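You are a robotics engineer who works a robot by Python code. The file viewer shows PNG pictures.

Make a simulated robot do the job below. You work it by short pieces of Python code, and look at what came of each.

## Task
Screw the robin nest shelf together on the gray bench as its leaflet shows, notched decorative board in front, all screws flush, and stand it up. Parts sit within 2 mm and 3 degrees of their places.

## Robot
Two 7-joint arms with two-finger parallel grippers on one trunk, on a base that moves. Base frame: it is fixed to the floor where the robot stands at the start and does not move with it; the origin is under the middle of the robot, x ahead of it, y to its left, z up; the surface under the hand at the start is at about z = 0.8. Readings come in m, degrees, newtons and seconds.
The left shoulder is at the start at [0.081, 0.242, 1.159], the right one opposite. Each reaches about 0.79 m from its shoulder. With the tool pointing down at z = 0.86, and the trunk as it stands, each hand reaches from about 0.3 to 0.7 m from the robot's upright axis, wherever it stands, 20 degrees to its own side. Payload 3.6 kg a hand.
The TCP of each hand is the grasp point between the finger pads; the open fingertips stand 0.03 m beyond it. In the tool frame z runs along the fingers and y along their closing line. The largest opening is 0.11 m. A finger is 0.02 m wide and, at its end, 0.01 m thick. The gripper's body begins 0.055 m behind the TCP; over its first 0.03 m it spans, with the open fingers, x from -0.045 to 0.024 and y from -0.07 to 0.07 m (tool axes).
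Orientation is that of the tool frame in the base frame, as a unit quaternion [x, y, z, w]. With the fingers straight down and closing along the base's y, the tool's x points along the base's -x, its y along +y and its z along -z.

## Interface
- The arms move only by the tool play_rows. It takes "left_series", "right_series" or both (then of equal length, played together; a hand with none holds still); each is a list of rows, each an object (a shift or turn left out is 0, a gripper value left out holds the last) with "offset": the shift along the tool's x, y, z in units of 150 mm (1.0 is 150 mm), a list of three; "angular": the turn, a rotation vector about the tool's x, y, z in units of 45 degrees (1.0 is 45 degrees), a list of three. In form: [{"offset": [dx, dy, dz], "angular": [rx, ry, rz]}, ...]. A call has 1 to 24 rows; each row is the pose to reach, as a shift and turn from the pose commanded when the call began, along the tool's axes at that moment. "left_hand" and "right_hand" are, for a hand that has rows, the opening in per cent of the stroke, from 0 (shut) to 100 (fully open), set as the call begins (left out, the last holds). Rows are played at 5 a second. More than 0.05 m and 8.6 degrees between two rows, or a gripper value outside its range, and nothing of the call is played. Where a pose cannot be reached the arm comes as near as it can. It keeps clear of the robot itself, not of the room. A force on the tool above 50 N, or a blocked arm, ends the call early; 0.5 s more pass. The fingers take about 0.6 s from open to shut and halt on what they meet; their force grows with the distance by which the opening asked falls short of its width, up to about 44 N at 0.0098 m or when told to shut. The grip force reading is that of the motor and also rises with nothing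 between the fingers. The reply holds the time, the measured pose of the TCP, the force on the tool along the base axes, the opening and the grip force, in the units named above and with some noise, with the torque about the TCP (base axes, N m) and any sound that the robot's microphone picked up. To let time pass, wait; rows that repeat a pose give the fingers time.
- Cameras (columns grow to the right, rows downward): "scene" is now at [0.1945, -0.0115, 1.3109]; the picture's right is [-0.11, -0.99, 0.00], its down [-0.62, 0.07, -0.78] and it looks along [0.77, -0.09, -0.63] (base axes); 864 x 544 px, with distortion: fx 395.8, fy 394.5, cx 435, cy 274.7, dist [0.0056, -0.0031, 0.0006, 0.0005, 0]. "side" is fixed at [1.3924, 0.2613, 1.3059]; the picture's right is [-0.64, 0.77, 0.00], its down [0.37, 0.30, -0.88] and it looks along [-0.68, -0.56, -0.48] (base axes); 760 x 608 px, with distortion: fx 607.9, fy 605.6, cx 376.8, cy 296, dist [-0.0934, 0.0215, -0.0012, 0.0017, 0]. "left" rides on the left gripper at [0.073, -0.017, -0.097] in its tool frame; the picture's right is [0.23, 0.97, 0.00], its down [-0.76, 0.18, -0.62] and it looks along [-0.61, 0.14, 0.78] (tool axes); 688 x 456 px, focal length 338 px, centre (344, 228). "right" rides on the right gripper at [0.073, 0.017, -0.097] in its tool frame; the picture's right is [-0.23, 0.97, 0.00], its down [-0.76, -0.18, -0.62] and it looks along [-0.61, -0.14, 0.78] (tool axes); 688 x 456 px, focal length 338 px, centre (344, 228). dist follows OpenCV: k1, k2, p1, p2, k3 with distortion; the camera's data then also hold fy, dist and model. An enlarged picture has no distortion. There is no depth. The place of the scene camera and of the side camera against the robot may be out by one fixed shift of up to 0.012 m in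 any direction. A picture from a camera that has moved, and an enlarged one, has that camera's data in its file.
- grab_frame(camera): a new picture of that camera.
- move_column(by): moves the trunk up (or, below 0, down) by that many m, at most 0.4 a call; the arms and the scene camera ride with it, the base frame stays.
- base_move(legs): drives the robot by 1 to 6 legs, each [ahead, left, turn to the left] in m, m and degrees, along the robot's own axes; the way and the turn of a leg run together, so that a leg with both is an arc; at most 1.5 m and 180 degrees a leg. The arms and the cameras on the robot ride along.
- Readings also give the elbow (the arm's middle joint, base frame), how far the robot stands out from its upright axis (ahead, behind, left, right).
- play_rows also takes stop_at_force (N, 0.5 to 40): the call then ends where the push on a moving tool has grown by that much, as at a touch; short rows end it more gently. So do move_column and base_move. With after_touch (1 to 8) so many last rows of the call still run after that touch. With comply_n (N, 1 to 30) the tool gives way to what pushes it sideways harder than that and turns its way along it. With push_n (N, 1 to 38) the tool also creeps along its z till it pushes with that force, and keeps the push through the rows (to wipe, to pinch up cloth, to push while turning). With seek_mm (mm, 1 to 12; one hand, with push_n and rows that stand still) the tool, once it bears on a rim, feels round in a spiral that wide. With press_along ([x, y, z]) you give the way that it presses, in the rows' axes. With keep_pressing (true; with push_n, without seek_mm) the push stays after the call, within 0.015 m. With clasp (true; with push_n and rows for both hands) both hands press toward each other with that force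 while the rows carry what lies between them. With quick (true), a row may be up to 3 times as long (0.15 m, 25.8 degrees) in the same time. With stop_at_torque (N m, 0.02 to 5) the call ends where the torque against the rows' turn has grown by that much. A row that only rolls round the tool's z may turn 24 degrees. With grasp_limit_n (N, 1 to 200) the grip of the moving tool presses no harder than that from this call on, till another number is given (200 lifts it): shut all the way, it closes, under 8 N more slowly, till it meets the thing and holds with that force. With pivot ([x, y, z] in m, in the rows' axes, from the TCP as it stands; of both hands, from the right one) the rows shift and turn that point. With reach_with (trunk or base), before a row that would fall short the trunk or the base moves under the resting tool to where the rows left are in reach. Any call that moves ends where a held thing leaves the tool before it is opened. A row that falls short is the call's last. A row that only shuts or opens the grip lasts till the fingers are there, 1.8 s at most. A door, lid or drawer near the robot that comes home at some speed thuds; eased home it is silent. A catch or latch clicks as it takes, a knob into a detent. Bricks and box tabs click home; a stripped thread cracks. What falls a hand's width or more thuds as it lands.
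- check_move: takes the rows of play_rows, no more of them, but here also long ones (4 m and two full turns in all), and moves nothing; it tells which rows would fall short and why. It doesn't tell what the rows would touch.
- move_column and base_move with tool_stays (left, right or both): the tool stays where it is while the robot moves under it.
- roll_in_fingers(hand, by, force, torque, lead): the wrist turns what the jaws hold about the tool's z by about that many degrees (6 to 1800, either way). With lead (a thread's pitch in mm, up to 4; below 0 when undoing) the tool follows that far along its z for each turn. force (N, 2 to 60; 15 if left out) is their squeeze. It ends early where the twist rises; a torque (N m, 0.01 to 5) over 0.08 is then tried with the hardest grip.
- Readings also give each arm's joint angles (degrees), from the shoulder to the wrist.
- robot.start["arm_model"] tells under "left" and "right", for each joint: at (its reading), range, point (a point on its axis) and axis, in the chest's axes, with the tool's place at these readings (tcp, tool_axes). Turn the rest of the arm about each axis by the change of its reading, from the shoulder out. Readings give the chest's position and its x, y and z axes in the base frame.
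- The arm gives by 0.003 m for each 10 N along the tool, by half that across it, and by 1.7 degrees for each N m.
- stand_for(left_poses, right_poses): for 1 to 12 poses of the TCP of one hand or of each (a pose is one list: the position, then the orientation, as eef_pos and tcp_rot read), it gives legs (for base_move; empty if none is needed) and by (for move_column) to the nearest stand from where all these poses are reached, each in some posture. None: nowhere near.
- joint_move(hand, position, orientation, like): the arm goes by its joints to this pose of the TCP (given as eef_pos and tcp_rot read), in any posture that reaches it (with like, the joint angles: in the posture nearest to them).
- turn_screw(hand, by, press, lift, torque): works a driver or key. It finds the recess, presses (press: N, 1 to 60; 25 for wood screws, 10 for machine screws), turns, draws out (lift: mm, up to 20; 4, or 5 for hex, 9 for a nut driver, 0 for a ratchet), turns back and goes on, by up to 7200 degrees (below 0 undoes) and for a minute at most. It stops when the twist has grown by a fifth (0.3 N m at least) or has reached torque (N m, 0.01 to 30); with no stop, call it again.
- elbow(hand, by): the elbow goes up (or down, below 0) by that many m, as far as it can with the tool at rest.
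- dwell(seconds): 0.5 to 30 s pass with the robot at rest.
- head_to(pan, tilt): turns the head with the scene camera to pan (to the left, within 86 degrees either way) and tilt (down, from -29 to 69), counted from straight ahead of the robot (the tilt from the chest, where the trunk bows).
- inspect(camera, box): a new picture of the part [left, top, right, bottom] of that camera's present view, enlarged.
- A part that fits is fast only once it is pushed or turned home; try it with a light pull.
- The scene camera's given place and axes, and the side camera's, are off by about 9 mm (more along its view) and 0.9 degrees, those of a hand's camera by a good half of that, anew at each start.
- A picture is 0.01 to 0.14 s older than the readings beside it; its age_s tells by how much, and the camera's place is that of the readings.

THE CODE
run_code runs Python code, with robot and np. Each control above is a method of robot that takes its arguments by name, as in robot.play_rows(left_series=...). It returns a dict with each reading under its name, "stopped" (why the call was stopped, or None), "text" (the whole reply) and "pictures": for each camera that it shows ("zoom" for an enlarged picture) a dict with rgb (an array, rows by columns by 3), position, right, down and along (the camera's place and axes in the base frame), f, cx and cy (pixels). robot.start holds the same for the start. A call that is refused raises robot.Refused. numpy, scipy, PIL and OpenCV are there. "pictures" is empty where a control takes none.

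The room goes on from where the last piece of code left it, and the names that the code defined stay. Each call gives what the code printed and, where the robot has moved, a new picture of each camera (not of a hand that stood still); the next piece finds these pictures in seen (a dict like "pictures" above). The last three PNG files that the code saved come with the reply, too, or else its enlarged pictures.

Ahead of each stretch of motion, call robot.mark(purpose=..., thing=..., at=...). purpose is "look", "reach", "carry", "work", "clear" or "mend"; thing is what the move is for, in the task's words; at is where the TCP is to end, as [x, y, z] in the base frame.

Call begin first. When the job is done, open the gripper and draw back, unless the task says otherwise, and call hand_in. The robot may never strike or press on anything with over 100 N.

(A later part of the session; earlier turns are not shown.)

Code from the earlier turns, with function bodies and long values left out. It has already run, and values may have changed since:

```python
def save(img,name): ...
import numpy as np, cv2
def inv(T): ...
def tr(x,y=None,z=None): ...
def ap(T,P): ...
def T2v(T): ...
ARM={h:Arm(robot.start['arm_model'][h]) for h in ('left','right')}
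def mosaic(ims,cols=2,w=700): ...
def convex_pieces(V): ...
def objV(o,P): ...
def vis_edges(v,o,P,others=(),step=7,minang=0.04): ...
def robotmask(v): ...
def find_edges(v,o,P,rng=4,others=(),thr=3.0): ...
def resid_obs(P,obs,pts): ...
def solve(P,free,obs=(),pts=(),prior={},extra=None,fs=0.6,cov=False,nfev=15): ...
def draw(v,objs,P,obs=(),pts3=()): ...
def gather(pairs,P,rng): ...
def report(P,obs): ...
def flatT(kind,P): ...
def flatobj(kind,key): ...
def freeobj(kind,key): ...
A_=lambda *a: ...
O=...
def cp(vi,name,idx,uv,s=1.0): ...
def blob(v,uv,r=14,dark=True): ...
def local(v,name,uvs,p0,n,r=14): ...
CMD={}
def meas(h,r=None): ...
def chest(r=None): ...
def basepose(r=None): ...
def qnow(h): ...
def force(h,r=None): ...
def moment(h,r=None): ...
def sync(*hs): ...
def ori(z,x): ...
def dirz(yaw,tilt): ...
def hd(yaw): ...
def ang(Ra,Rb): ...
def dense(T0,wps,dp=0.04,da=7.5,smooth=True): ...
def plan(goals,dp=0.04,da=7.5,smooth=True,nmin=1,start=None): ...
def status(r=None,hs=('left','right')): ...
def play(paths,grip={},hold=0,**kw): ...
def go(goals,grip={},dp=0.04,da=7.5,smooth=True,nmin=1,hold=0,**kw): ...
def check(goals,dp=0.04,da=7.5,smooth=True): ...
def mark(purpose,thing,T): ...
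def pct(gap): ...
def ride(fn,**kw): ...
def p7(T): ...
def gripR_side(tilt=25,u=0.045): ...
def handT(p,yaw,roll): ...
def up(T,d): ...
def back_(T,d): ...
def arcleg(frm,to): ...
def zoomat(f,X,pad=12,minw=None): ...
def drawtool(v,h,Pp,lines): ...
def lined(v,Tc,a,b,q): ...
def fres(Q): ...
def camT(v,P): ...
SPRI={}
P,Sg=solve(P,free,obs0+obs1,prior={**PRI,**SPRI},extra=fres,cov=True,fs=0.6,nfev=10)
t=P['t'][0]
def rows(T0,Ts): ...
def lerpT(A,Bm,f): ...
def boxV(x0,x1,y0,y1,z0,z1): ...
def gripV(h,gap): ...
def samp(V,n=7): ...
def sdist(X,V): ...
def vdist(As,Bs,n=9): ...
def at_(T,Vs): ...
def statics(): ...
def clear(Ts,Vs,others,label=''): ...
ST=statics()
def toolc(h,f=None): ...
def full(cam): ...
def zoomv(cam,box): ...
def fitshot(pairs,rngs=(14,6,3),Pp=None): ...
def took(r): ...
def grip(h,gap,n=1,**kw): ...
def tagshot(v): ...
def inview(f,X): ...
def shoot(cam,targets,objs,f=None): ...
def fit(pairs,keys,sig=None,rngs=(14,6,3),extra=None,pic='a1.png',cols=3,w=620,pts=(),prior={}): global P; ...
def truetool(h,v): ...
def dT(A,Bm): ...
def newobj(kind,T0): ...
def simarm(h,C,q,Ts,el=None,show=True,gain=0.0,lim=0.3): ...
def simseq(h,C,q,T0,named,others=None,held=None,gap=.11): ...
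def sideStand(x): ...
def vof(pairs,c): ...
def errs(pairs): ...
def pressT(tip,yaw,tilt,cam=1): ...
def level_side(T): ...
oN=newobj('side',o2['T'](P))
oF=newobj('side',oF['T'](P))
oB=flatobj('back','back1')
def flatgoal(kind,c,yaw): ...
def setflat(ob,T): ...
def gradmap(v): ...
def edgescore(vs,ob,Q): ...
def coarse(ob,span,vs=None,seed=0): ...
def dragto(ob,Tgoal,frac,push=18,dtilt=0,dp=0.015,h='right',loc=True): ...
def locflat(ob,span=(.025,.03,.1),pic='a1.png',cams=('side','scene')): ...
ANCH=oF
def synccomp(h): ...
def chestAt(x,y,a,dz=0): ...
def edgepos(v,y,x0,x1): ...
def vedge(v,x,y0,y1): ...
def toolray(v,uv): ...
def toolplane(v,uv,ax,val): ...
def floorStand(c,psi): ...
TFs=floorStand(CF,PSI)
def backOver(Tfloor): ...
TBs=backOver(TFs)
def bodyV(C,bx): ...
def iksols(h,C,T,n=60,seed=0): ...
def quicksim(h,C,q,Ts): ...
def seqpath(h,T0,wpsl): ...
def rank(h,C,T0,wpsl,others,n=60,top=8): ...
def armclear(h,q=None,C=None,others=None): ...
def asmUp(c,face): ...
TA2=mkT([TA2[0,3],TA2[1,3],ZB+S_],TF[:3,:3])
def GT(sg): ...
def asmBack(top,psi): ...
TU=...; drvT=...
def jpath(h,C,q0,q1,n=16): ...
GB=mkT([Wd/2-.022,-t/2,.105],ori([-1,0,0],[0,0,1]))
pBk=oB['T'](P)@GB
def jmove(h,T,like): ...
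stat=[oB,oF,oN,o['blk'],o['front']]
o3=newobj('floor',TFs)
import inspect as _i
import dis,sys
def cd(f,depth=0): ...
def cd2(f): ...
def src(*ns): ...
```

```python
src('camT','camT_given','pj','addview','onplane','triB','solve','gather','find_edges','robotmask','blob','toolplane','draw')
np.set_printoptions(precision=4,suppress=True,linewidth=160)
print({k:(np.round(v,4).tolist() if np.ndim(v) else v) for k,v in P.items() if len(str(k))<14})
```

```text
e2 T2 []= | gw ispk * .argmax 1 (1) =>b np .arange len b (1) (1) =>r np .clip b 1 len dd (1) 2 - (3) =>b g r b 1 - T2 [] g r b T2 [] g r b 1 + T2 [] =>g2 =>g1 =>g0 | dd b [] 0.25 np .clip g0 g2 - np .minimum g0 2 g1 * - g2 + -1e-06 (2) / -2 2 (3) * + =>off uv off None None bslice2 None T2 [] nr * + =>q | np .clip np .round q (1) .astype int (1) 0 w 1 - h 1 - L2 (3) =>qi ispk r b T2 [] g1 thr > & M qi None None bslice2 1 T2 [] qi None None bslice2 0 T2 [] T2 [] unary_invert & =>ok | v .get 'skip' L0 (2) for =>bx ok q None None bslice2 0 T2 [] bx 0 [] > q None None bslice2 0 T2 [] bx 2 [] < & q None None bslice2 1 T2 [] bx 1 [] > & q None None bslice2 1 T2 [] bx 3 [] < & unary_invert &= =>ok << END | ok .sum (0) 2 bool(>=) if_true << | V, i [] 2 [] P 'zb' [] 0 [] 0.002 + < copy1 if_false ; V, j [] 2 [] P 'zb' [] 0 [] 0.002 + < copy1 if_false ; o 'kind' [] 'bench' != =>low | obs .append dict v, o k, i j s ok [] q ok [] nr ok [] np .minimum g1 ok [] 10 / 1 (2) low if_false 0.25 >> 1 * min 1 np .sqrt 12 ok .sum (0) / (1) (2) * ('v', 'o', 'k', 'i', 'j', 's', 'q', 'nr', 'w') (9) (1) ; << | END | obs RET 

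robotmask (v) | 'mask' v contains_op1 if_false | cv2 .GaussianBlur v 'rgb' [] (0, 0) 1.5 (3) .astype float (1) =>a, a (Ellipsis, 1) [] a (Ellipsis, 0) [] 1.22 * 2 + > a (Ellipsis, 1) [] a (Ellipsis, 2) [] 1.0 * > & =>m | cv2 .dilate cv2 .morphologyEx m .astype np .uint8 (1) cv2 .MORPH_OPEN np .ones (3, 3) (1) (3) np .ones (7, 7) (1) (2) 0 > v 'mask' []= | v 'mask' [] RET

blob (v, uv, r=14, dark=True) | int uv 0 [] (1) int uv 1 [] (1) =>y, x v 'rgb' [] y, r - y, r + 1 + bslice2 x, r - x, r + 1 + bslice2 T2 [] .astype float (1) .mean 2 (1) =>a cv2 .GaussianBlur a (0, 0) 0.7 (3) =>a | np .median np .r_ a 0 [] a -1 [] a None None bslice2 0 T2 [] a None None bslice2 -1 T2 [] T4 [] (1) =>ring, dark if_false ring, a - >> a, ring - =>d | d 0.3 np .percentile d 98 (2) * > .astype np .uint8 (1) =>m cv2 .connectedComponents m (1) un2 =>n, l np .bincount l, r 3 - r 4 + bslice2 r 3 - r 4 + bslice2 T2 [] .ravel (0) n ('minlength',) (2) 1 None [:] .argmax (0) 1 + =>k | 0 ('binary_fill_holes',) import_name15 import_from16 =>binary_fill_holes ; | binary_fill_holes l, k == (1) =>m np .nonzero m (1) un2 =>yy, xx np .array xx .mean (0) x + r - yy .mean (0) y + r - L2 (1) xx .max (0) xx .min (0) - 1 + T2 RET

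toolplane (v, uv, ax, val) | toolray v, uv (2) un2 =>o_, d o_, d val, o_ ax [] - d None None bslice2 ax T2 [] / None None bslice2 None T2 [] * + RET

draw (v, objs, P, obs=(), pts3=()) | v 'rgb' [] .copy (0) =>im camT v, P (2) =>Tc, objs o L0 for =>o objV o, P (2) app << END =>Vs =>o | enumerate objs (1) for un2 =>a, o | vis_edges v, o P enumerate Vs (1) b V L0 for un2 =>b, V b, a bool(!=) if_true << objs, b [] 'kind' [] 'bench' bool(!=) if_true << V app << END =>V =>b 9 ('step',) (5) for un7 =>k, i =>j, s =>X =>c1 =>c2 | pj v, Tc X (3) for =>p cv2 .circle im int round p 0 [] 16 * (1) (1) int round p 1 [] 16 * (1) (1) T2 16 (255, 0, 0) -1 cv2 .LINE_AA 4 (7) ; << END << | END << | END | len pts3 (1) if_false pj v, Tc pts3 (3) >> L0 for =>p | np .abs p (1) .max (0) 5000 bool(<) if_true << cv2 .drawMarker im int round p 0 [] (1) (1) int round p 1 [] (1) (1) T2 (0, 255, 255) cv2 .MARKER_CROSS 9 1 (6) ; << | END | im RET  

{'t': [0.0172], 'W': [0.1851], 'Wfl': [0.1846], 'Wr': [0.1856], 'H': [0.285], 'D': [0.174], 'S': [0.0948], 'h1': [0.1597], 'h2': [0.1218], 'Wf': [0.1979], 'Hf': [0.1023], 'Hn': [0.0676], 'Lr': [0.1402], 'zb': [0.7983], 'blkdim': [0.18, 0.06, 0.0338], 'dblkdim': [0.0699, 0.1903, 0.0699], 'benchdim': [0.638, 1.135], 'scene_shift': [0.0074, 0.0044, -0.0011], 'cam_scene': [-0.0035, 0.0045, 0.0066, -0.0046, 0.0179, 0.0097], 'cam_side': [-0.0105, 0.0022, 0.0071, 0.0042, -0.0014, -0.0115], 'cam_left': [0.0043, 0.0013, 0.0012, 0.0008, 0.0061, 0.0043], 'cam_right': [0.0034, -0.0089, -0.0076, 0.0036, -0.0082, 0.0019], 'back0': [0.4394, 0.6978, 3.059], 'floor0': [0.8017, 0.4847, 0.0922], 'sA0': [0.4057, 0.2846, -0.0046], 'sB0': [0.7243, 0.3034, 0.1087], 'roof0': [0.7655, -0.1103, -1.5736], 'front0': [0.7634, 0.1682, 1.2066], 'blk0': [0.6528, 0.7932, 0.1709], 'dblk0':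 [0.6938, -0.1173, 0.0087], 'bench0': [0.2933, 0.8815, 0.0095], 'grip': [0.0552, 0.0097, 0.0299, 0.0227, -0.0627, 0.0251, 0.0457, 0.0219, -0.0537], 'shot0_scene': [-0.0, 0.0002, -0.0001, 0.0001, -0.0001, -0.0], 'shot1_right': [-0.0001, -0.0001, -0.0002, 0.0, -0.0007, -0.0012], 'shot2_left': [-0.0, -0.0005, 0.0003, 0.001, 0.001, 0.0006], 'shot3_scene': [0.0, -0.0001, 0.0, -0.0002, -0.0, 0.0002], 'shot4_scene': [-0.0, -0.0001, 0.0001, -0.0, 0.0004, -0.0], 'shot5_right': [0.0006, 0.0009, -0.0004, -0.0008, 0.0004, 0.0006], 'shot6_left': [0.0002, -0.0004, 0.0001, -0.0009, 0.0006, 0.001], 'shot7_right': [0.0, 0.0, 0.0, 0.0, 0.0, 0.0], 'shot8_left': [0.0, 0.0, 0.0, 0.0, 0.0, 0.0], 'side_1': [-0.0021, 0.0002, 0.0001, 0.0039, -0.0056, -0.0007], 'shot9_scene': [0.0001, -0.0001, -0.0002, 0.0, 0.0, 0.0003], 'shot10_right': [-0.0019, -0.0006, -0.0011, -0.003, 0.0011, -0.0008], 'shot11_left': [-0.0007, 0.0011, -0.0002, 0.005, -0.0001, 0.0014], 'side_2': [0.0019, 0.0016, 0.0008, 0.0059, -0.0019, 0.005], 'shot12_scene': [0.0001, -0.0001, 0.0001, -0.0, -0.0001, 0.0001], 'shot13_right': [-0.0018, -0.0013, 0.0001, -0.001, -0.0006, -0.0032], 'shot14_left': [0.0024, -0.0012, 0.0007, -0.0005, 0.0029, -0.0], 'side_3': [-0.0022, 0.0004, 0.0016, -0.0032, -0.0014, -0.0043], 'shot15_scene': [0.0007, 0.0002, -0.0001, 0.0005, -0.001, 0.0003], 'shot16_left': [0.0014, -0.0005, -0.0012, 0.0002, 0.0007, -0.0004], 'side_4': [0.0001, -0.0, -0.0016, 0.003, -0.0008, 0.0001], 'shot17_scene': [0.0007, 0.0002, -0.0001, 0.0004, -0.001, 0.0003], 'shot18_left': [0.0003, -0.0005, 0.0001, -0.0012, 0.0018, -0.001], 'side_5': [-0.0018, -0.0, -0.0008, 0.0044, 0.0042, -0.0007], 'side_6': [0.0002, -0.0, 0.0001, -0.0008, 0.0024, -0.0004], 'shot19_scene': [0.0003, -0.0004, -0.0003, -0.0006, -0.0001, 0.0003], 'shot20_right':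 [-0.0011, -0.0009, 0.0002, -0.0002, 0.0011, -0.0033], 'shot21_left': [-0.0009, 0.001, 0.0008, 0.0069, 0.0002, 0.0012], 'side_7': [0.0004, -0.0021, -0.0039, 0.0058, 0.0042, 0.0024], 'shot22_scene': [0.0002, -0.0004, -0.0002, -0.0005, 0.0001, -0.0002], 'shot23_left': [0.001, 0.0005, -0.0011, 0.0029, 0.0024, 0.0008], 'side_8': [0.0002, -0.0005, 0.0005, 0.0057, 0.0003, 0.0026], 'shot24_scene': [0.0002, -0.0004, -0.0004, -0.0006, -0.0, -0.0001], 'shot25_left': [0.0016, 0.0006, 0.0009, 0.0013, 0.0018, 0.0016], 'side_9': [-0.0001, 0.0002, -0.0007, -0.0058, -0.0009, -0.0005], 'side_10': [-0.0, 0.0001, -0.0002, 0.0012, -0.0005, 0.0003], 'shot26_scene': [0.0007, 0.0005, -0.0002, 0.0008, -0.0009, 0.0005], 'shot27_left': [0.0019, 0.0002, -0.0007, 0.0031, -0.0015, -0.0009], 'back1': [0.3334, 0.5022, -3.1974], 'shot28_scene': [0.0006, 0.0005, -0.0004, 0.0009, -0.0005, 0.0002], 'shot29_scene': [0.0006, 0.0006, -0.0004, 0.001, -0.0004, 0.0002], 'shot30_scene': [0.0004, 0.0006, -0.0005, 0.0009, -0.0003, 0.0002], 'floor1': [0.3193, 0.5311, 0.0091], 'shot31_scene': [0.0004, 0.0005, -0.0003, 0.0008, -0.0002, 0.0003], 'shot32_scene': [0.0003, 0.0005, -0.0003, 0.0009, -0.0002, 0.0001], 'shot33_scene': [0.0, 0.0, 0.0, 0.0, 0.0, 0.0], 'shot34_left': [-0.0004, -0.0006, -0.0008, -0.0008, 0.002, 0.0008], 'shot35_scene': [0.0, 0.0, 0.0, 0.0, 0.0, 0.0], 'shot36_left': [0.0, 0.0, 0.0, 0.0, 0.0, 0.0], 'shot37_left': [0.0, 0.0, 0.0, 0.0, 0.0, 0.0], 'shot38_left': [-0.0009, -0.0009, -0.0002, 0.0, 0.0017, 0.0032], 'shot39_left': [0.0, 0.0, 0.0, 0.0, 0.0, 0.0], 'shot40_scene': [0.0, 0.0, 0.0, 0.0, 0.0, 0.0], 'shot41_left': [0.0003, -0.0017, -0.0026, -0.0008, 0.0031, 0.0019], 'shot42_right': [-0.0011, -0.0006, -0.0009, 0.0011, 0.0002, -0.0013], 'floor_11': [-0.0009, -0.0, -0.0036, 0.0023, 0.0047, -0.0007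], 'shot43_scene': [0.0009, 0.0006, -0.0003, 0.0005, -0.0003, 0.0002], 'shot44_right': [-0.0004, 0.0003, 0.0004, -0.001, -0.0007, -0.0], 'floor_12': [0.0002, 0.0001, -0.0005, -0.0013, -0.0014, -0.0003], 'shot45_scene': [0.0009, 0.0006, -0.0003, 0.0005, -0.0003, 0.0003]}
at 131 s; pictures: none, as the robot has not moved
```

```python
src('camT','tagshot','solve','flatobj','locflat','bodyV','seqpath','quicksim','iksols')
status()
print('base',T2v(basepose()) if np.ndim(basepose())==2 else basepose())
fs={c:full(c) for c in ['scene','side','left','right']}
save(mosaic([fs[c]['rgb'] for c in fs],2,800),'a1.png')
print('GB',GB,'\nTFs',TFs,'\nTBs',TBs,'\npBk',pBk, '\nTA2',TA2,'\nTU',TU)
print(SPRI[list(SPRI)[-1]],SPRI[list(SPRI)[-2]], ANCH['key'], [s.get('key') for s in stat])
```

```text
camT (v, P) | camT_given v (1) v2T P 'cam_' v 'cam' [] + [] (1) @ =>T | v 'cam' [] 'scene' bool(==) if_false tr P 'scene_shift' [] (1) T @ =>T | v .get 'shot' (1) =>k | k, P contains_op0 if_false T v2T P, k [] (1) @ =>T | T RET

tagshot (v) | v 'cam' [] 'side' bool(!=) if_false | v 'cam' [] T1 tuple np .round np .r_ v 'position' [] v 'along' [] T2 [] 4 (2) (1) + =>key SHOTS .setdefault key 'shot%d_%s' len SHOTS (1) v 'cam' [] T2 % (2) =>k, k v 'shot' []= | k P contains_op1 if_false np .zeros 6 (1) P k []= | np .zeros 6 (1) v 'cam' [] 'scene' bool(!=) if_false HS >> A_ 0.001 0.001 0.001 0.0015 0.0015 0.0015 (6) T2 SPRI k []= | v RET

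solve (P, free, obs=(), pts=(), prior={}, extra=None, fs=0.6, cov=False, nfev=15) | free k L0 for =>k len P k [] (1) app << END =>k =>sz np .concatenate free k L0 for =>k P k [] app << END =>k (1) =>x0 | P free sz T3 <c> make_function set_function_attribute8 =>un | extra free fs obs prior pts un x0 T8 <c> make_function set_function_attribute8 =>f | f T1 <c> make_function set_function_attribute8 =>jac | least_squares f np .zeros len x0 (1) (1) jac, nfev 'jac' ('jac', 'max_nfev', 'x_scale') (5) =>r un x0 r .x 0.001 * + (1) =>Q | cov if_false | np .linalg .pinv r .jac .T r .jac @ (1) 2.5e-07 * =>Cv np .sqrt np .diag Cv (1) (1) =>sd 0 =>i bmap0 =>S | zip free sz (2) for un2 =>k =>n sd, i i n + [:] S k []= i n += =>i << END | Q S T2 RET | Q RET   {| dict P (1) =>Q 0 =>i | zip free sz (2) for un2 =>k, n x, i i, n + [:] Q, k []= i, n += =>i << END | Q RET} {| un x0 x 0.001 * + (1) =>Q resid_obs Q obs pts (3) =>r np .sign r (1) fs * np .sqrt np .log1p r fs / 2 ** (1) (1) * =>r | prior .items (0) k m s L0 for un2 =>k un2 =>m, s k free contains_op0 if_true << Q, k [] m - s / 0.5 * app << END =>ex =>m =>k =>s | extra if_false ex .append np .atleast_1d extra Q (1) (1) 0.5 * (1) ; | np .concatenate r L1 ex + (1) RET } {| f x (1) =>f0 np .array np .eye len x (1) (1) e L0 for =>e f x 0.001 e * + (1) f0 - 0.001 / app << END =>e (1) .T RET }

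flatobj (kind, key) dict kind key key kind T2 <c> make_function set_function_attribute8 ('kind', 'key', 'T') (3) RET {tr P key [] 0 [] P key [] 1 [] P 'zb' [] 0 [] (3) ro rv 0 0 P key [] 2 [] L3 (1) (1) @ flatT kind P (2) @ RET}

locflat (ob, span=(0.025, 0.03, 0.1), pic='a1.png', cams=('side', 'scene')) | P ob 'key' [] [] .copy (0) =>exp coarse ob, span cams c L0 for =>c full c (1) app << END =>c (3) ; L0 =>prs | cams for =>c, prs shoot c, ob L1 c 'side' bool(!=) if_false ANCH L1 >> L0 + ob L1 stat + (3) += =>prs << END | fit prs, ob 'key' [] L1 pic 450 ('pic', 'w') (4) ; print 'vs expected' P ob 'key' [] [] exp - 1000 * 'centre' objV ob P (2) .mean 0 (1) 'yaw' np .degrees P ob 'key' [] [] 2 [] (1) (6) ; prs RET 

bodyV (C, bx) | ap C boxV -0.15 0.15 -0.17 0.17 -0.33 0.1 (6) (2) ap tr bx 0 [] bx 1 [] 0 (3) boxV -0.11 0.11 -0.11 0.11 0.4 C (2, 3) [] 0.3 - (6) (2) L2 RET

seqpath (h, T0, wpsl) | L0 =>Ts L0 =>ends | wpsl for =>w | plan h, w bmap1 h, T0 bmap1 ('start',) (2) h [] =>p, Ts p += =>Ts, p -1 [] =>T0, ends .append len Ts (1) 1 - (1) ; << | END | Ts, ends T2 RET

quicksim (h, C, q, Ts) | ARM h [] =>A inv C (1) =>Ci L0 =>Q 0 =>em | Ts for =>T | A .ik Ci, T @ q 8 2 ('it', 'margin') (4) un2 =>q2, e max em, e (2) =>em, q2 =>q, Q .append q (1) ; | e 0.03 bool(>) if_true << ; >> | END | np .array Q (1) =>Q, Q em np .minimum Q, A .rng None None bslice2 0 T2 [] - A .rng None None bslice2 1 T2 [] Q - (2) .min (0) T3 RET

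iksols (h, C, T, n=60, seed=0) | ARM h [] =>A np .random .RandomState seed (1) =>rs L0 =>S inv C (1) =>Ci | range n (1) for =>k | np .r_ rs .uniform 0 130 (2) rs .uniform 10 70 (2) rs .uniform -130 -20 (2) rs .uniform 40 130 (2) rs .uniform -160 160 3 (3) T5 [] =>q0, A .ik Ci, T @ q0 50 6 ('it', 'margin') (4) un2 =>q =>e | e 0.001 bool(<) if_true << all q T1 <c> make_function set_function_attribute8 S (0) (1) if_true << S .append q (1) ; << | END | S RET {| return_generator ; .0 for =>s np .abs q s - (1) .max (0) 18 > yield_value0 ; << END return_const1 | (3) reraise1}

 L p=[0.0619 1.1155 1.2709] z=[ 0.001 -0.003 -1.   ] x=[ 0.342  0.94  -0.002] F=[-0.7 -0.7 -3. ] M=[-0.    0.01  0.  ] gap=0.0417 gf=43.7 q=[126, 53, -97, 105, 160, -129, -35] err=[ 0.7 -3.6  0.5] mm 0.16 deg
 R p=[0.4514 0.5681 0.8882] z=[ 0.764  0.645 -0.002] x=[-0.001  0.005  1.   ] F=[ 0.8 -0.9 -0.7] M=[ 0.01 -0.01  0.  ] gap=0.0554 gf=0.1 q=[53, 52, -108, 66, -72, -66, 14] err=[-0.  -0.2 -0.1] mm 0.11 deg
base [-0.2067  0.6988 24.6   ]
GB [[ 0.      0.     -1.      0.0706]
 [ 0.      1.      0.     -0.0086]
 [ 1.     -0.      0.      0.105 ]
 [ 0.      0.      0.      1.    ]] 
TFs [[ 0.766   0.      0.6428  0.4945]
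 [ 0.6428  0.     -0.766   0.6166]
 [ 0.      1.      0.      0.7983]
 [ 0.      0.      0.      1.    ]] 
TBs [[-0.766  -0.      0.6428  0.4945]
 [-0.6428 -0.     -0.766   0.6166]
 [ 0.     -1.      0.      0.9723]
 [ 0.      0.      0.      1.    ]] 
pBk [[-0.0557 -0.      0.9984  0.2571]
 [-0.9984 -0.     -0.0557  0.4013]
 [ 0.     -1.      0.      0.8069]
 [ 0.      0.      0.      1.    ]] 
TA2 [[-1.      0.      0.0048  0.4297]
 [-0.0048 -0.     -1.      0.9128]
 [ 0.     -1.      0.      0.8931]
 [ 0.      0.      0.      1.    ]] 
TU [[-0.9063  0.4226  0.      0.53  ]
 [-0.4226 -0.9063  0.      0.56  ]
 [ 0.      0.      1.      0.7983]
 [ 0.      0.      0.      1.    ]]
(array([0., 0., 0., 0., 0., 0.]), array([0.0013, 0.0013, 0.0013, 0.0025, 0.0025, 0.0025])) (array([0., 0., 0., 0., 0., 0.]), array([0.0013, 0.0013, 0.0013, 0.0025, 0.0025, 0.0025])) side_10 ['back1', 'side_10', 'side_9', 'blk0', 'front0']
at 131 s; pictures: a1.png
```

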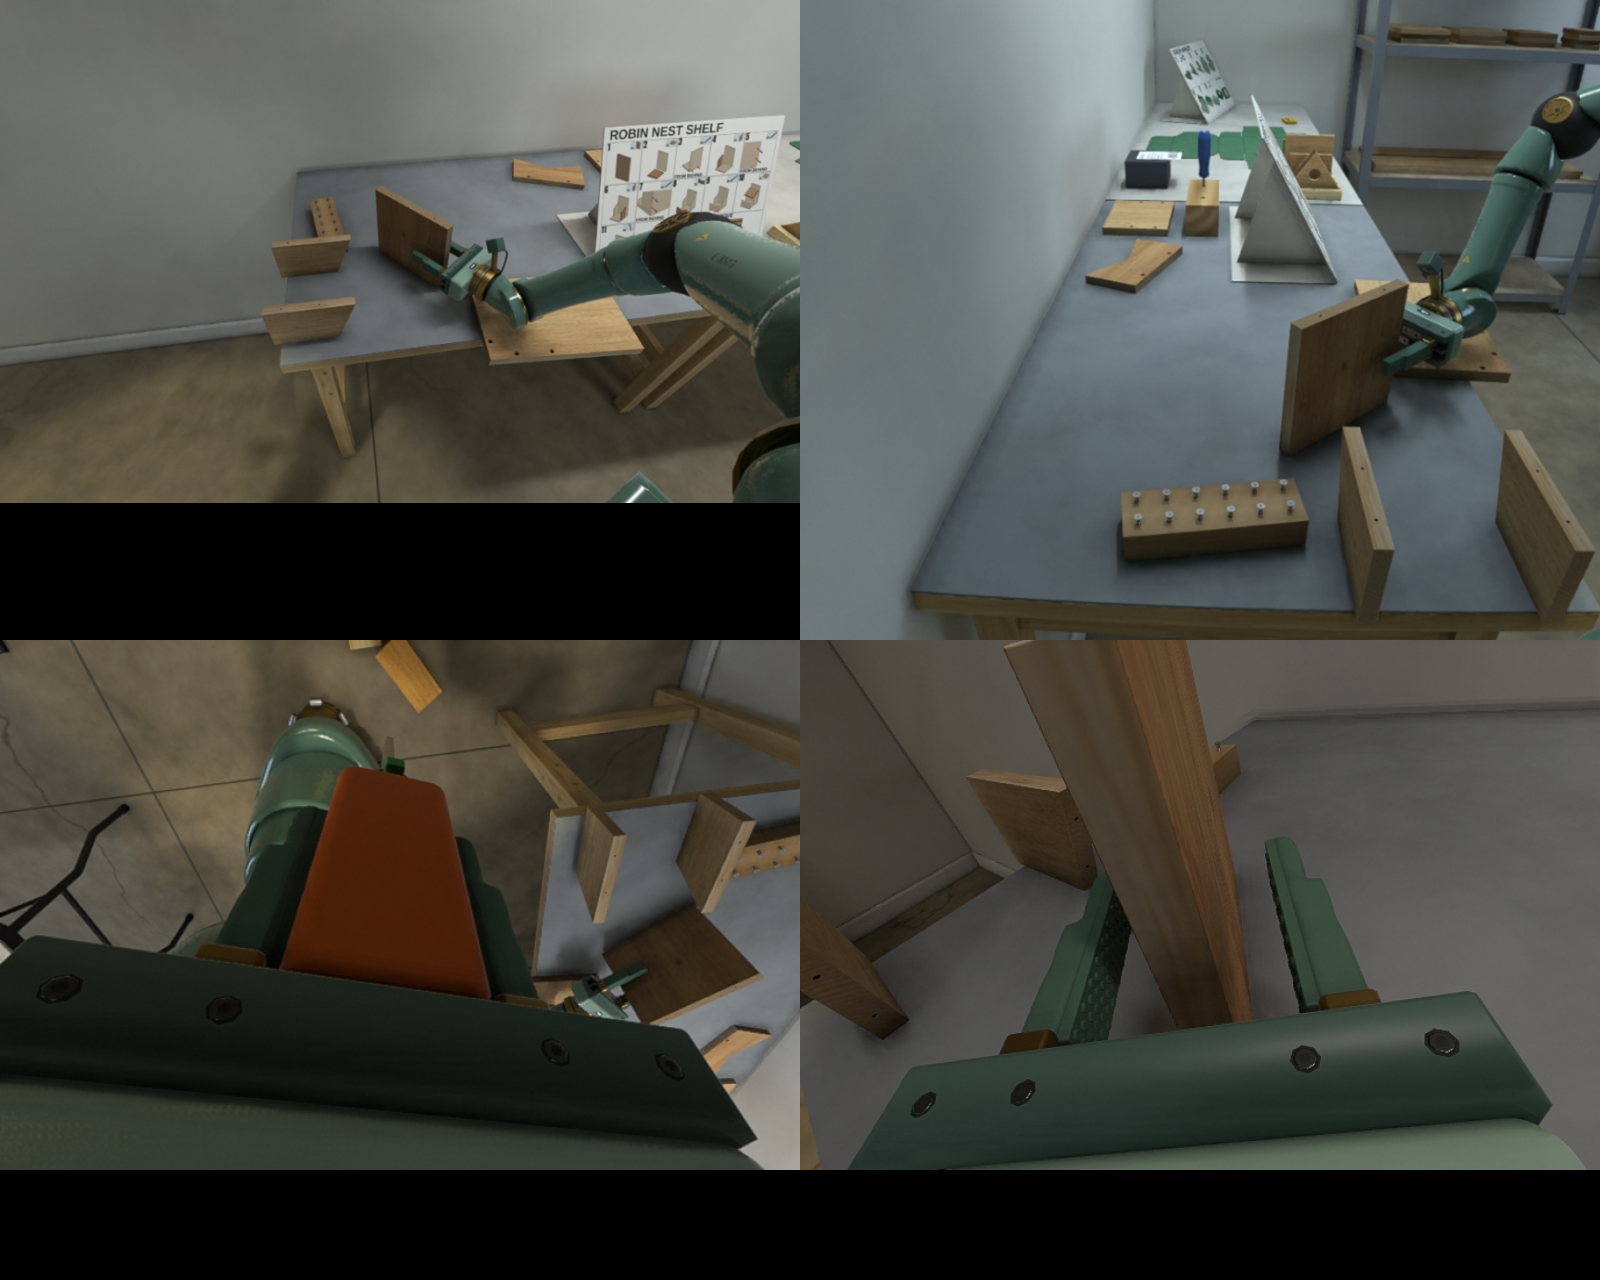

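```python
oFl=newobj('floor',o3['T'](P))
prs=shoot('side',[oFl,ANCH],[oFl]+stat,fs['side'])+shoot('scene',[oFl,oF,oN,oB],[oFl]+stat,fs['scene'])
fit(prs,[oFl['key']],pic='a1.png',w=450)
print(dT(oFl['T'](P),TFs))
T0=CMD['right']
preB=back_(pBk,.06)
def rl(T,f,p): 
    X=lerpT(T0,preB,f); X[:3,3]=p; return X
off=up(back_(T0,.06),.008)
wps=[off,rl(T0,.3,(0.30,0.475,0.915)),rl(T0,.8,(0.195,0.425,0.885)),rl(T0,1,(0.19,0.407,0.83)),preB]
ot=dict(ST);ot['back']=[objV(oB,P)];ot['floor']=[objV(oFl,P)];ot['near']=[objV(oN,P)]
pp=plan({'right':wps})['right']
clear(pp,gripV('right',.055),ot)
simseq('right',chest(),qnow('right'),T0,[('pre',wps),('grip',pBk)],ot,gap=.055)
for T in pp: print(T[:3,3].round(3), round(1000*vdist(at_(T,gripV('right',.055)),ot['back'])))
```

```text
si:440/0.26 si:462/0.23 sc:432/0.16 sc:291/0.26 sc:256/0.14 sc:273/0.10
  shot46_scene [ 1.   0.6 -0.3  0.5 -0.6  0.3] +- [0.1 0.1 0.1 0.2 0.2 0.1]
  floor_13 [ 0.1  -0.17 -0.05  2.46  1.94 -0.23] +- [0.04 0.05 0.05 0.62 0.44 0.45]
dp [ 0.24  0.06 -0.57] mm, dr [ 0.07  0.03 -0.03] deg
clear  16 {'bench': '43@0', 'wall': '467@0', 'leaflet': '217@0', 'blk': '219@0', 'dblk': '529@0', 'back': '15@14', 'floor': '17@0', 'near': '145@0'}
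pre      R err 0.000 end [0, 52, -78, 85, -29, -120, 99] min [-1, 52, -108, 73, -71, -127, 12] max [51, 69, -78, 102, -28, -69, 99] elbow [0.03 0.28 1.06] wrist [0.01 0.42 0.81]
         arm {'bench': 48, 'back': 28} hand {'bench': 43, 'back': 15, 'floor': 17}
grip     R err 0.000 end [8, 54, -80, 81, -30, -111, 96] min [4, 53, -80, 81, -30, -115, 96] max [8, 54, -79, 83, -29, -111, 97] elbow [0.05 0.29 1.07] wrist [0.07 0.41 0.81]
         arm {} hand {'bench': 10, 'back': 19}
[0.423 0.543 0.893] 26
[0.394 0.523 0.899] 25
[0.367 0.507 0.904] 19
[0.34  0.494 0.91 ] 17
[0.315 0.482 0.914] 30
[0.295 0.472 0.915] 37
[0.275 0.464 0.914] 35
[0.255 0.456 0.911] 33
[0.236 0.449 0.908] 43
[0.22  0.442 0.903] 45
[0.207 0.436 0.897] 43
[0.198 0.429 0.89 ] 39
[0.194 0.422 0.881] 30
[0.191 0.415 0.864] 16
[0.19  0.409 0.84 ] 15
[0.197 0.405 0.807] 21
at 131 s; pictures: a1.png
```

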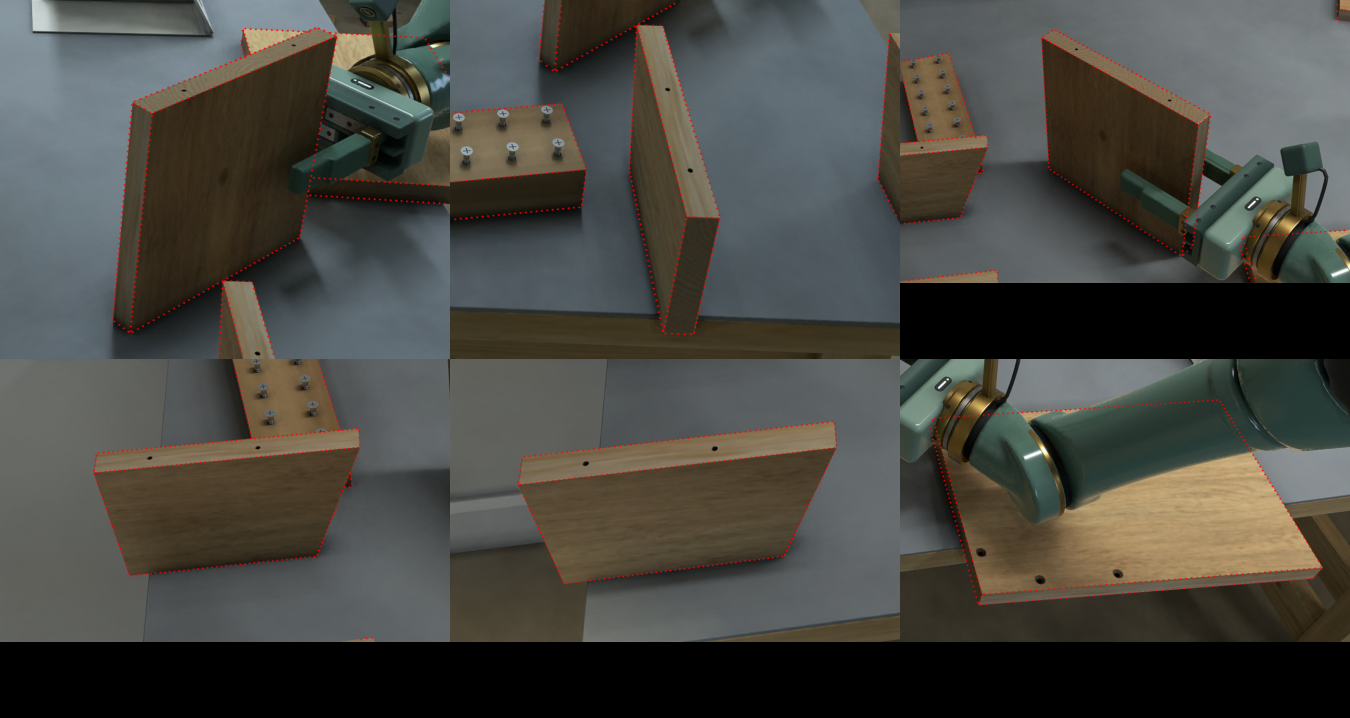

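```python
wps=[up(back_(T0,.06),.012),rl(T0,.3,(0.30,0.475,0.922)),rl(T0,.8,(0.192,0.425,0.888)),rl(T0,1,(0.185,0.407,0.83)),back_(pBk,.062)]
mark('reach','back board',pBk)
r=go({'right':wps})
status()
prs=shoot('right',[oB],[oB])+shoot('scene',[oB,oN,oFl],stat+[oFl])
fit(prs,[],pic='a1.png',w=500)
errs(prs)
```

```text
L p=[0.0619 1.1155 1.271 ] z=[ 0.001 -0.003 -1.   ] x=[ 0.342  0.94  -0.002] F=[ 0.3  0.4 -3.5] M=[ 0.   -0.01  0.01] gap=0.0417 gf=43.5 q=[126, 53, -97, 105, 160, -129, -35] err=[ 0.7 -3.6  0.6] mm 0.16 deg
 R p=[0.1957 0.4041 0.8051] z=[ 0.998 -0.056  0.003] x=[-0.056 -0.998 -0.005] F=[-0.9  0.2 -0.2] M=[ 0.05  0.04 -0.02] gap=0.0554 gf=0.1 q=[-1, 52, -77, 84, -30, -119, 99] err=[ 0.5 -0.7 -1.8] mm 0.33 deg
ri:164/0.10 sc:328/0.11 sc:255/0.28 sc:492/0.13
  shot49_right [-0.6 -2.4 -0.9  5.5  7.9  4.7] +- [0.3 0.6 1.1 2.2 1.6 1.4]
  shot50_scene [ 1.   0.5 -0.3  0.4 -0.5  0.2] +- [0.2 0.2 0.1 0.2 0.2 0.1]
R true-cmd dp [ 1.37 -3.15 -2.38] mm, dr [ 0.34  0.46 -0.25] deg | true-read dp [ 0.83 -2.48 -0.58] mm, dr [ 0.06  0.65 -0.23] deg
at 135 s; pictures: scene, right, side, a1.png
```

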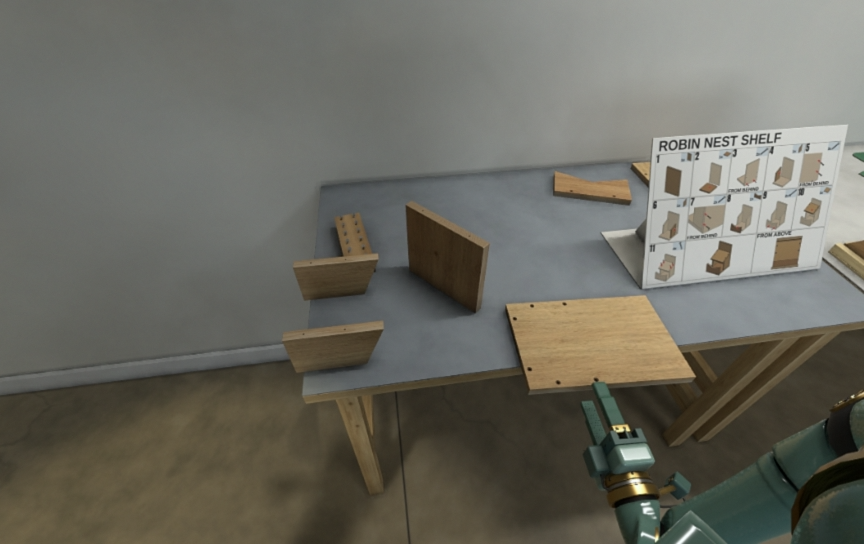

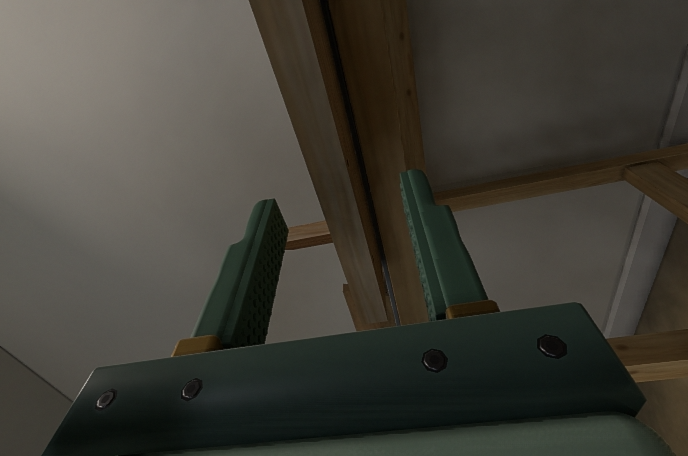

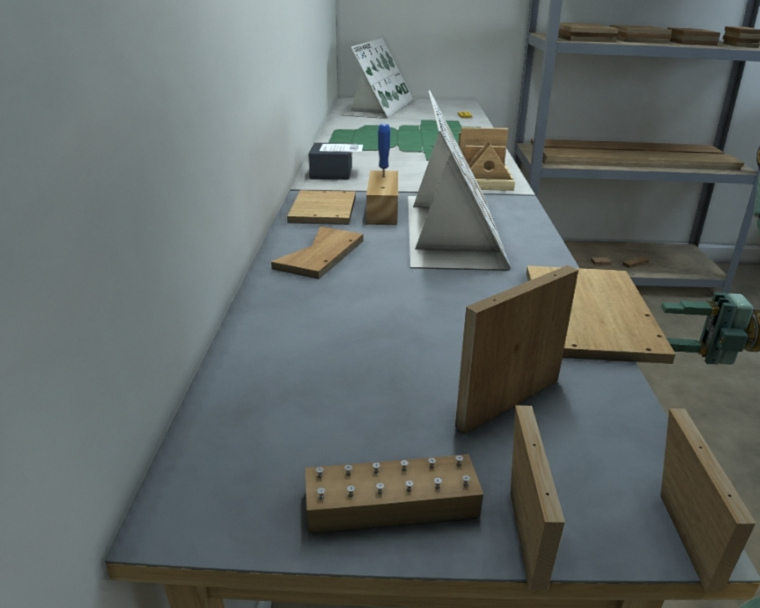

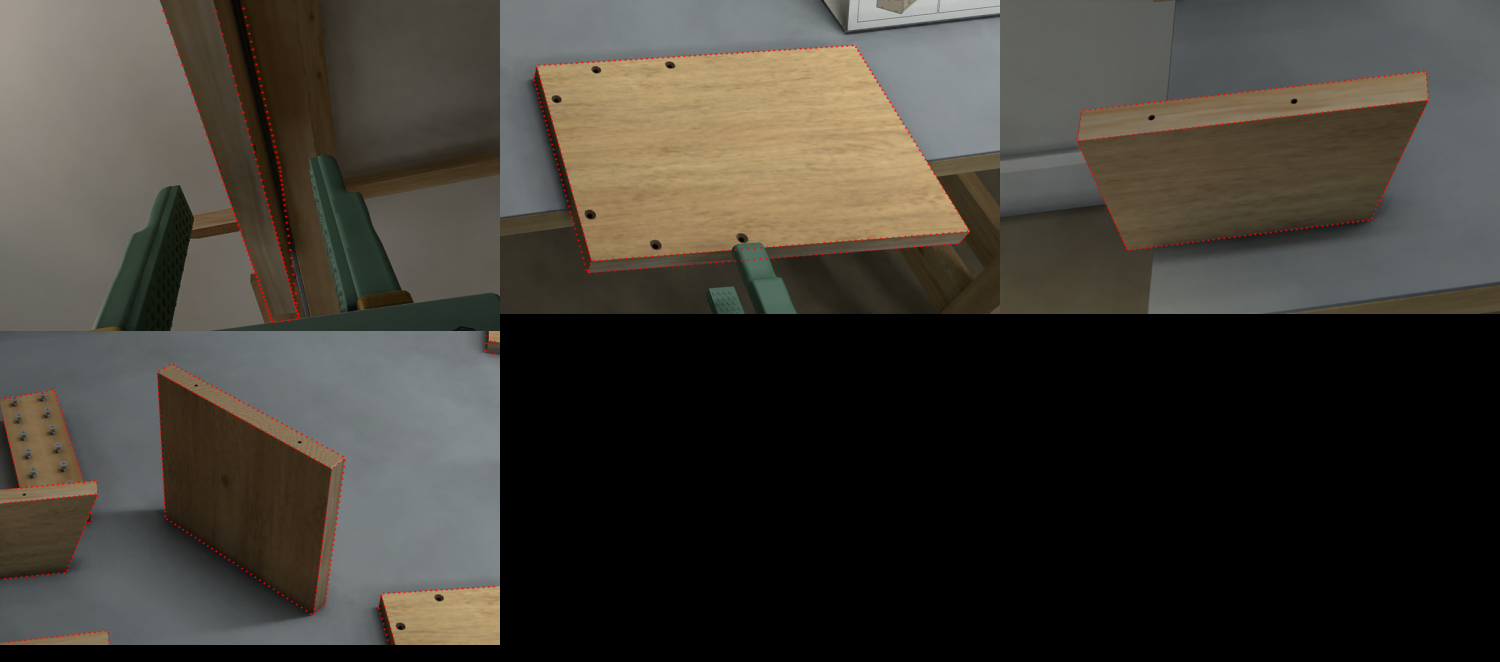

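```python
print(ARM['left'].rng.T, ARM['right'].rng.T)
TBs=backOver(floorStand(objV(oFl,P).mean(0)[:2],40))
hold=TBs@GB
Tblk=O['blk']['T'](P)
heads={(i,j):ap(Tblk,A_(x,y,0.044)) for i,x in enumerate([-.075,-.045,-.015,.015,.045,.075]) for j,y in enumerate([-.015,.015])}
for k,v in heads.items(): print(k,v.round(4))
holes=[ap(TBs,A_(s*.055,-t,.0088)) for s in (1,-1)]
print(holes)
def simride(h,q,T,b0,b1,n=12):
    out=[]
    for f in np.linspace(0,1,n+1)[1:]:
        b=np.array(b0)*(1-f)+np.array(b1)*f
        q,e=ARM[h].ik(inv(chestAt(*b))@T,q,it=9,margin=2); out.append(e)
    return q,max(out)
b0=(*basepose(),.119)
qR,T_=simseq('right',chest(),qnow('right'),CMD['right'],[('grip',pBk),('carry',[up(pBk,.1),tr(.05,.06,.19)@pBk,up(hold,.03)])],ot,gap=.02)
for SD in [(0.03,.55,5,.119),(0.05,.60,5,.119),(0.05,.60,0,.17),(0.03,.6,-5,.17)]:
    print('== SD',SD)
    C=chestAt(*SD)
    q,e=simride('right',qR,up(hold,.03),b0,SD); print('R',q.round(),e, ap(C,ARM['right'].fk(q)[1])[[1,3,5]].round(2).tolist())
    TL=C@inv(chest())@CMD['left']
    for yaw in (0,90,180,270):
        seq=[[drvT(heads[0,0]+[0,0,.06],yaw),drvT(heads[0,0]+[0,0,.005],yaw)],[drvT(heads[0,0]+[0,0,.2],yaw),drvT(holes[0]+[0,0,.06],yaw),drvT(holes[0],yaw)],[drvT(holes[0]+[0,0,.04],yaw),drvT(heads[0,1]+[0,0,.2],yaw),drvT(heads[0,1],yaw)],[drvT(heads[0,1]+[0,0,.2],yaw),drvT(holes[1]+[0,0,.06],yaw),drvT(holes[1],yaw)]]
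        Ts,ends=seqpath('left',TL,seq)
        Q,em,mg=quicksim('left',C,qnow('left'),Ts)
        print(yaw,'err %.3f mg %.0f'%(em,mg),[Q[e].round().astype(int).tolist() for e in ends if e<len(Q)])
```

```text
[[ -66.  -23. -147.    2. -164. -164. -172.]
 [ 170.  147.  147.  144.  164.  164.  172.]] [[ -66.  -23. -147.    2. -164. -164. -172.]
 [ 170.  147.  147.  144.  164.  164.  172.]]
(0, 0) [0.5814 0.7657 0.8423]
(0, 1) [0.5763 0.7953 0.8423]
(1, 0) [0.611  0.7708 0.8423]
(1, 1) [0.6059 0.8004 0.8423]
(2, 0) [0.6405 0.7759 0.8423]
(2, 1) [0.6354 0.8055 0.8423]
(3, 0) [0.6701 0.781  0.8423]
(3, 1) [0.665  0.8106 0.8423]
(4, 0) [0.6997 0.7861 0.8423]
(4, 1) [0.6946 0.8157 0.8423]
(5, 0) [0.7292 0.7912 0.8423]
(5, 1) [0.7241 0.8208 0.8423]
[array([0.4583, 0.5745, 0.9895]), array([0.5425, 0.6452, 0.9895])]
grip     R err 0.000 end [7, 54, -79, 81, -30, -110, 96] min [3, 53, -79, 81, -30, -115, 96] max [7, 54, -78, 83, -30, -110, 97] elbow [0.05 0.29 1.07] wrist [0.07 0.41 0.81]
         arm {} hand {'bench': 10, 'back': 1}
carry    R err 0.000 end [47, 69, -77, 73, -105, -43, 117] min [6, 60, -78, 73, -105, -116, 66] max [47, 80, -72, 124, -19, -43, 117] elbow [0.14 0.28 1.18] wrist [0.36 0.37 1.01]
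         arm {} hand {'bench': 28, 'back': 3, 'floor': 47}
== SD (0.03, 0.55, 5, 0.119)
R [ 38.  48. -76. 113. -55. -38.  32.] 5.508588792051394e-06 [[0.1, 0.31, 1.28], [0.25, 0.11, 1.09], [0.36, 0.37, 1.01]]
0 err 0.000 mg 9 [[79, 23, -76, 68, 110, -111, -106], [101, 10, -85, 91, 136, -118, -64], [77, 27, -73, 70, 109, -113, -108], [97, 13, -80, 74, 133, -125, -80]]
90 err 0.000 mg 9 [[92, 24, -101, 68, 121, -93, -23], [114, 9, -102, 91, 140, -98, 13], [91, 28, -100, 70, 119, -93, -25], [110, 13, -101, 74, 139, -105, -2]]
180 err 0.000 mg 5 [[105, 18, -127, 68, 136, -76, 56], [130, 3, -122, 91, 151, -78, 86], [105, 22, -127, 70, 134, -75, 54], [123, 8, -124, 74, 152, -87, 73]]
270 err 0.066 mg 2 [[57, 5, -24, 68, 88, -153, -170]]
== SD (0.05, 0.6, 5, 0.119)
R [ 35.  57. -75. 117. -65. -38.  43.] 4.192685853405185e-06 [[0.12, 0.36, 1.28], [0.24, 0.13, 1.12], [0.36, 0.37, 1.01]]
0 err 0.000 mg 8 [[79, 21, -79, 73, 111, -112, -98], [102, 2, -86, 88, 136, -115, -60], [77, 25, -76, 76, 110, -113, -99], [98, 8, -82, 75, 134, -123, -75]]
90 err 0.000 mg 9 [[94, 20, -103, 73, 121, -92, -15], [116, 1, -102, 88, 141, -96, 16], [93, 25, -103, 76, 119, -92, -17], [111, 7, -102, 75, 141, -103, 2]]
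180 err 0.000 mg 2 [[108, 14, -129, 73, 136, -72, 63], [131, -5, -121, 88, 154, -76, 89], [108, 18, -129, 76, 133, -71, 62], [125, 1, -124, 75, 154, -85, 77]]
270 err 0.022 mg 2 [[56, 4, -31, 73, 96, -156, -170], [87, -1, -69, 88, 138, -144, -132], [52, 5, -25, 76, 98, -162, -170], [84, 3, -60, 75, 135, -153, -146]]
== SD (0.05, 0.6, 0, 0.17)
R [ 33.  46. -77. 102. -83. -32.  57.] 5.317875990264244e-06 [[0.08, 0.36, 1.33], [0.21, 0.15, 1.13], [0.36, 0.37, 1.01]]
0 err 0.000 mg 10 [[73, 26, -81, 72, 105, -103, -102], [94, 8, -89, 92, 128, -112, -60], [70, 30, -78, 75, 104, -104, -104], [90, 14, -84, 79, 126, -117, -76]]
90 err 0.000 mg 10 [[86, 25, -103, 72, 114, -87, -17], [107, 7, -104, 91, 132, -93, 19], [85, 30, -103, 75, 113, -86, -19], [103, 14, -103, 79, 132, -99, 4]]
180 err 0.000 mg 6 [[99, 19, -129, 72, 129, -68, 64], [122, 0, -123, 91, 144, -71, 93], [99, 23, -130, 75, 127, -67, 62], [117, 8, -125, 79, 145, -79, 80]]
270 err 0.033 mg 2 []
== SD (0.03, 0.6, -5, 0.17)
R [ 38.  39. -77.  94. -92. -26.  64.] 6.7593847146238485e-06 [[0.04, 0.36, 1.33], [0.18, 0.17, 1.12], [0.36, 0.37, 1.01]]
0 err 0.000 mg 10 [[73, 31, -81, 73, 106, -102, -103], [94, 14, -89, 92, 128, -112, -60], [70, 35, -78, 75, 105, -102, -105], [90, 20, -84, 80, 126, -117, -76]]
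90 err 0.000 mg 10 [[86, 31, -103, 73, 114, -86, -17], [106, 12, -105, 92, 132, -94, 20], [85, 35, -103, 75, 113, -86, -19], [103, 20, -103, 80, 132, -99, 4]]
180 err 0.000 mg 6 [[99, 25, -129, 73, 128, -69, 64], [121, 6, -124, 92, 142, -73, 95], [99, 29, -129, 75, 126, -68, 62], [116, 13, -126, 80, 143, -80, 81]]
270 err 0.034 mg 2 []
at 135 s; pictures: none, as the robot has not moved
```

```python
for SD in [(0.05,.56,-15,.119),(0.05,.56,-20,.119),(0.05,.56,-25,.119),(0.06,.56,-20,.08),(0.05,.56,-25,.15)]:
    print('== SD',SD)
    C=chestAt(*SD)
    q,e=simride('right',qR,up(hold,.03),b0,SD); print('R',q.round(),'%.4f'%e, ap(C,ARM['right'].fk(q)[1])[[1,3,5]].round(2).tolist())
    TL=C@inv(chest())@CMD['left']
    for yaw in (20,90):
        seq=[[drvT(heads[5,0]+[0,0,.06],yaw),drvT(heads[5,0]+[0,0,.0],yaw)],[drvT(heads[5,0]+[0,0,.2],yaw),drvT(holes[0]+[0,0,.06],yaw),drvT(holes[0],yaw)],[drvT(holes[0]+[0,0,.04],yaw),drvT(heads[5,1]+[0,0,.2],yaw),drvT(heads[5,1],yaw)],[drvT(heads[5,1]+[0,0,.2],yaw),drvT(holes[1]+[0,0,.06],yaw),drvT(holes[1],yaw)]]
        Ts,ends=seqpath('left',TL,seq)
        Q,em,mg=quicksim('left',C,qnow('left'),Ts)
        print(yaw,'err %.3f mg %.0f'%(em,mg),[Q[e].round().astype(int).tolist() for e in ends if e<len(Q)], Q[:,3].min().round())
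```

```text
== SD (0.05, 0.56, -15, 0.119)
R [ 45.  28. -80. 101. -62. -20.  28.] 0.0000 [[0.03, 0.31, 1.28], [0.19, 0.15, 1.06], [0.36, 0.37, 1.01]]
20 err 0.000 mg 8 [[83, 37, -80, 45, 114, -103, -106], [106, 35, -91, 115, 138, -112, -29], [80, 41, -76, 48, 112, -104, -107], [101, 45, -85, 105, 138, -120, -44]] 42.0
90 err 0.000 mg 8 [[90, 37, -99, 45, 124, -94, -39], [118, 34, -104, 115, 137, -98, 33], [89, 41, -97, 48, 123, -95, -40], [114, 44, -103, 105, 137, -106, 17]] 42.0
== SD (0.05, 0.56, -20, 0.119)
R [ 45.  23. -79.  96. -66. -14.  28.] 0.0000 [[0.01, 0.32, 1.28], [0.17, 0.16, 1.06], [0.36, 0.37, 1.01]]
20 err 0.000 mg 7 [[82, 48, -82, 56, 115, -101, -102], [108, 42, -93, 120, 138, -110, -26], [80, 52, -79, 57, 115, -102, -104], [103, 53, -89, 110, 138, -118, -43]] 53.0
90 err 0.000 mg 7 [[91, 48, -100, 56, 123, -93, -35], [120, 41, -106, 120, 137, -98, 36], [90, 52, -100, 57, 123, -93, -37], [116, 52, -105, 110, 137, -107, 20]] 53.0
== SD (0.05, 0.56, -25, 0.119)
R [  30.   11.  -58.   91. -103.   11.   36.] 0.0001 [[-0.01, 0.32, 1.28], [0.11, 0.22, 1.01], [0.36, 0.37, 1.01]]
20 err 0.000 mg 6 [[82, 58, -85, 64, 117, -99, -100], [110, 49, -94, 125, 139, -110, -23], [81, 62, -83, 65, 117, -99, -102], [106, 61, -91, 115, 139, -118, -41]] 61.0
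90 err 0.000 mg 6 [[92, 58, -103, 64, 122, -91, -33], [121, 48, -107, 125, 137, -100, 40], [92, 62, -102, 65, 122, -91, -36], [118, 60, -106, 115, 137, -109, 23]] 61.0
== SD (0.06, 0.56, -20, 0.08)
R [ 57.  27. -88. 107. -45. -25.  20.] 0.0001 [[0.03, 0.31, 1.24], [0.21, 0.13, 1.05], [0.36, 0.37, 1.01]]
20 err 0.000 mg 6 [[87, 54, -82, 67, 119, -107, -94], [118, 42, -93, 122, 146, -111, -24], [85, 58, -79, 68, 119, -108, -96], [113, 54, -90, 113, 146, -122, -38]] 58.0
90 err 0.000 mg 6 [[98, 54, -102, 67, 125, -98, -28], [129, 41, -106, 122, 145, -100, 37], [98, 58, -101, 68, 124, -98, -31], [125, 53, -106, 113, 145, -110, 23]] 58.0
== SD (0.05, 0.56, -25, 0.15)
R [  46.   15.  -83.   84. -107.  -14.   69.] 0.0000 [[-0.02, 0.32, 1.31], [0.15, 0.19, 1.09], [0.36, 0.37, 1.01]]
20 err 0.000 mg 7 [[78, 55, -85, 58, 115, -94, -104], [103, 49, -94, 124, 132, -108, -25], [76, 59, -84, 59, 115, -94, -107], [99, 61, -91, 114, 132, -114, -44]] 58.0
90 err 0.000 mg 7 [[86, 55, -102, 58, 121, -87, -37], [114, 47, -107, 124, 131, -97, 39], [86, 58, -102, 59, 121, -87, -40], [112, 60, -106, 114, 131, -104, 21]] 58.0
at 135 s; pictures: none, as the robot has not moved
```

```python
SD=(0.05,.56,-15,.119)
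gT=tr(-.001,.002,.0022)@pBk
mark('reach','back board',gT)
r=go({'right':gT},dp=.025)
r=grip('right',0)
status(hs=['right'])
oBk=newobj('back',oB['T'](P))
stat=[oF,oN,O['blk'],O['front']]
prs=shoot('right',[oBk],[oBk])+shoot('scene',[oBk,oN,oFl],stat+[oFl,oBk])+shoot('side',[oBk,oF],stat+[oFl,oBk])
fit(prs,[oBk['key']],pic='a1.png',w=400)
errs(prs)
```

```text
> left_mean force: [0.04, 0.09, -2.87]
  > right_mean force: [-0.52, 0.26, 1.45]
 R p=[0.2533 0.4038 0.8083] z=[ 0.998 -0.056  0.004] x=[-0.056 -0.998  0.001] F=[-1.9 -1.5  2.4] M=[-0.05 -0.02  0.02] gap=0.0173 gf=43.8 q=[7, 54, -80, 82, -29, -112, 96] err=[-2.8  0.5 -0.8] mm 0.24 deg
ri:81/0.72 sc:324/0.08 sc:256/0.13 sc:493/0.16 si:370/0.13 si:460/0.22
  shot51_right [ 0.5  0.7 -1.1  0.7  6.   5.9] +- [0.4 1.  0.9 2.4 1.9 1.6]
  shot52_scene [ 1.1  0.5 -0.5  0.4 -0.6  0.2] +- [0.2 0.2 0.1 0.2 0.2 0.1]
  back_14 [-0.01 -0.09  0.01 -0.62 -2.27 -0.16] +- [0.04 0.06 0.05 0.28 0.52 0.31]
R true-cmd dp [-4.73  2.12 -2.69] mm, dr [-0.04  0.47 -0.  ] deg | true-read dp [-1.94  1.63 -1.89] mm, dr [0.04 0.69 0.02] deg
at 137 s; pictures: scene, right, side, a1.png
```

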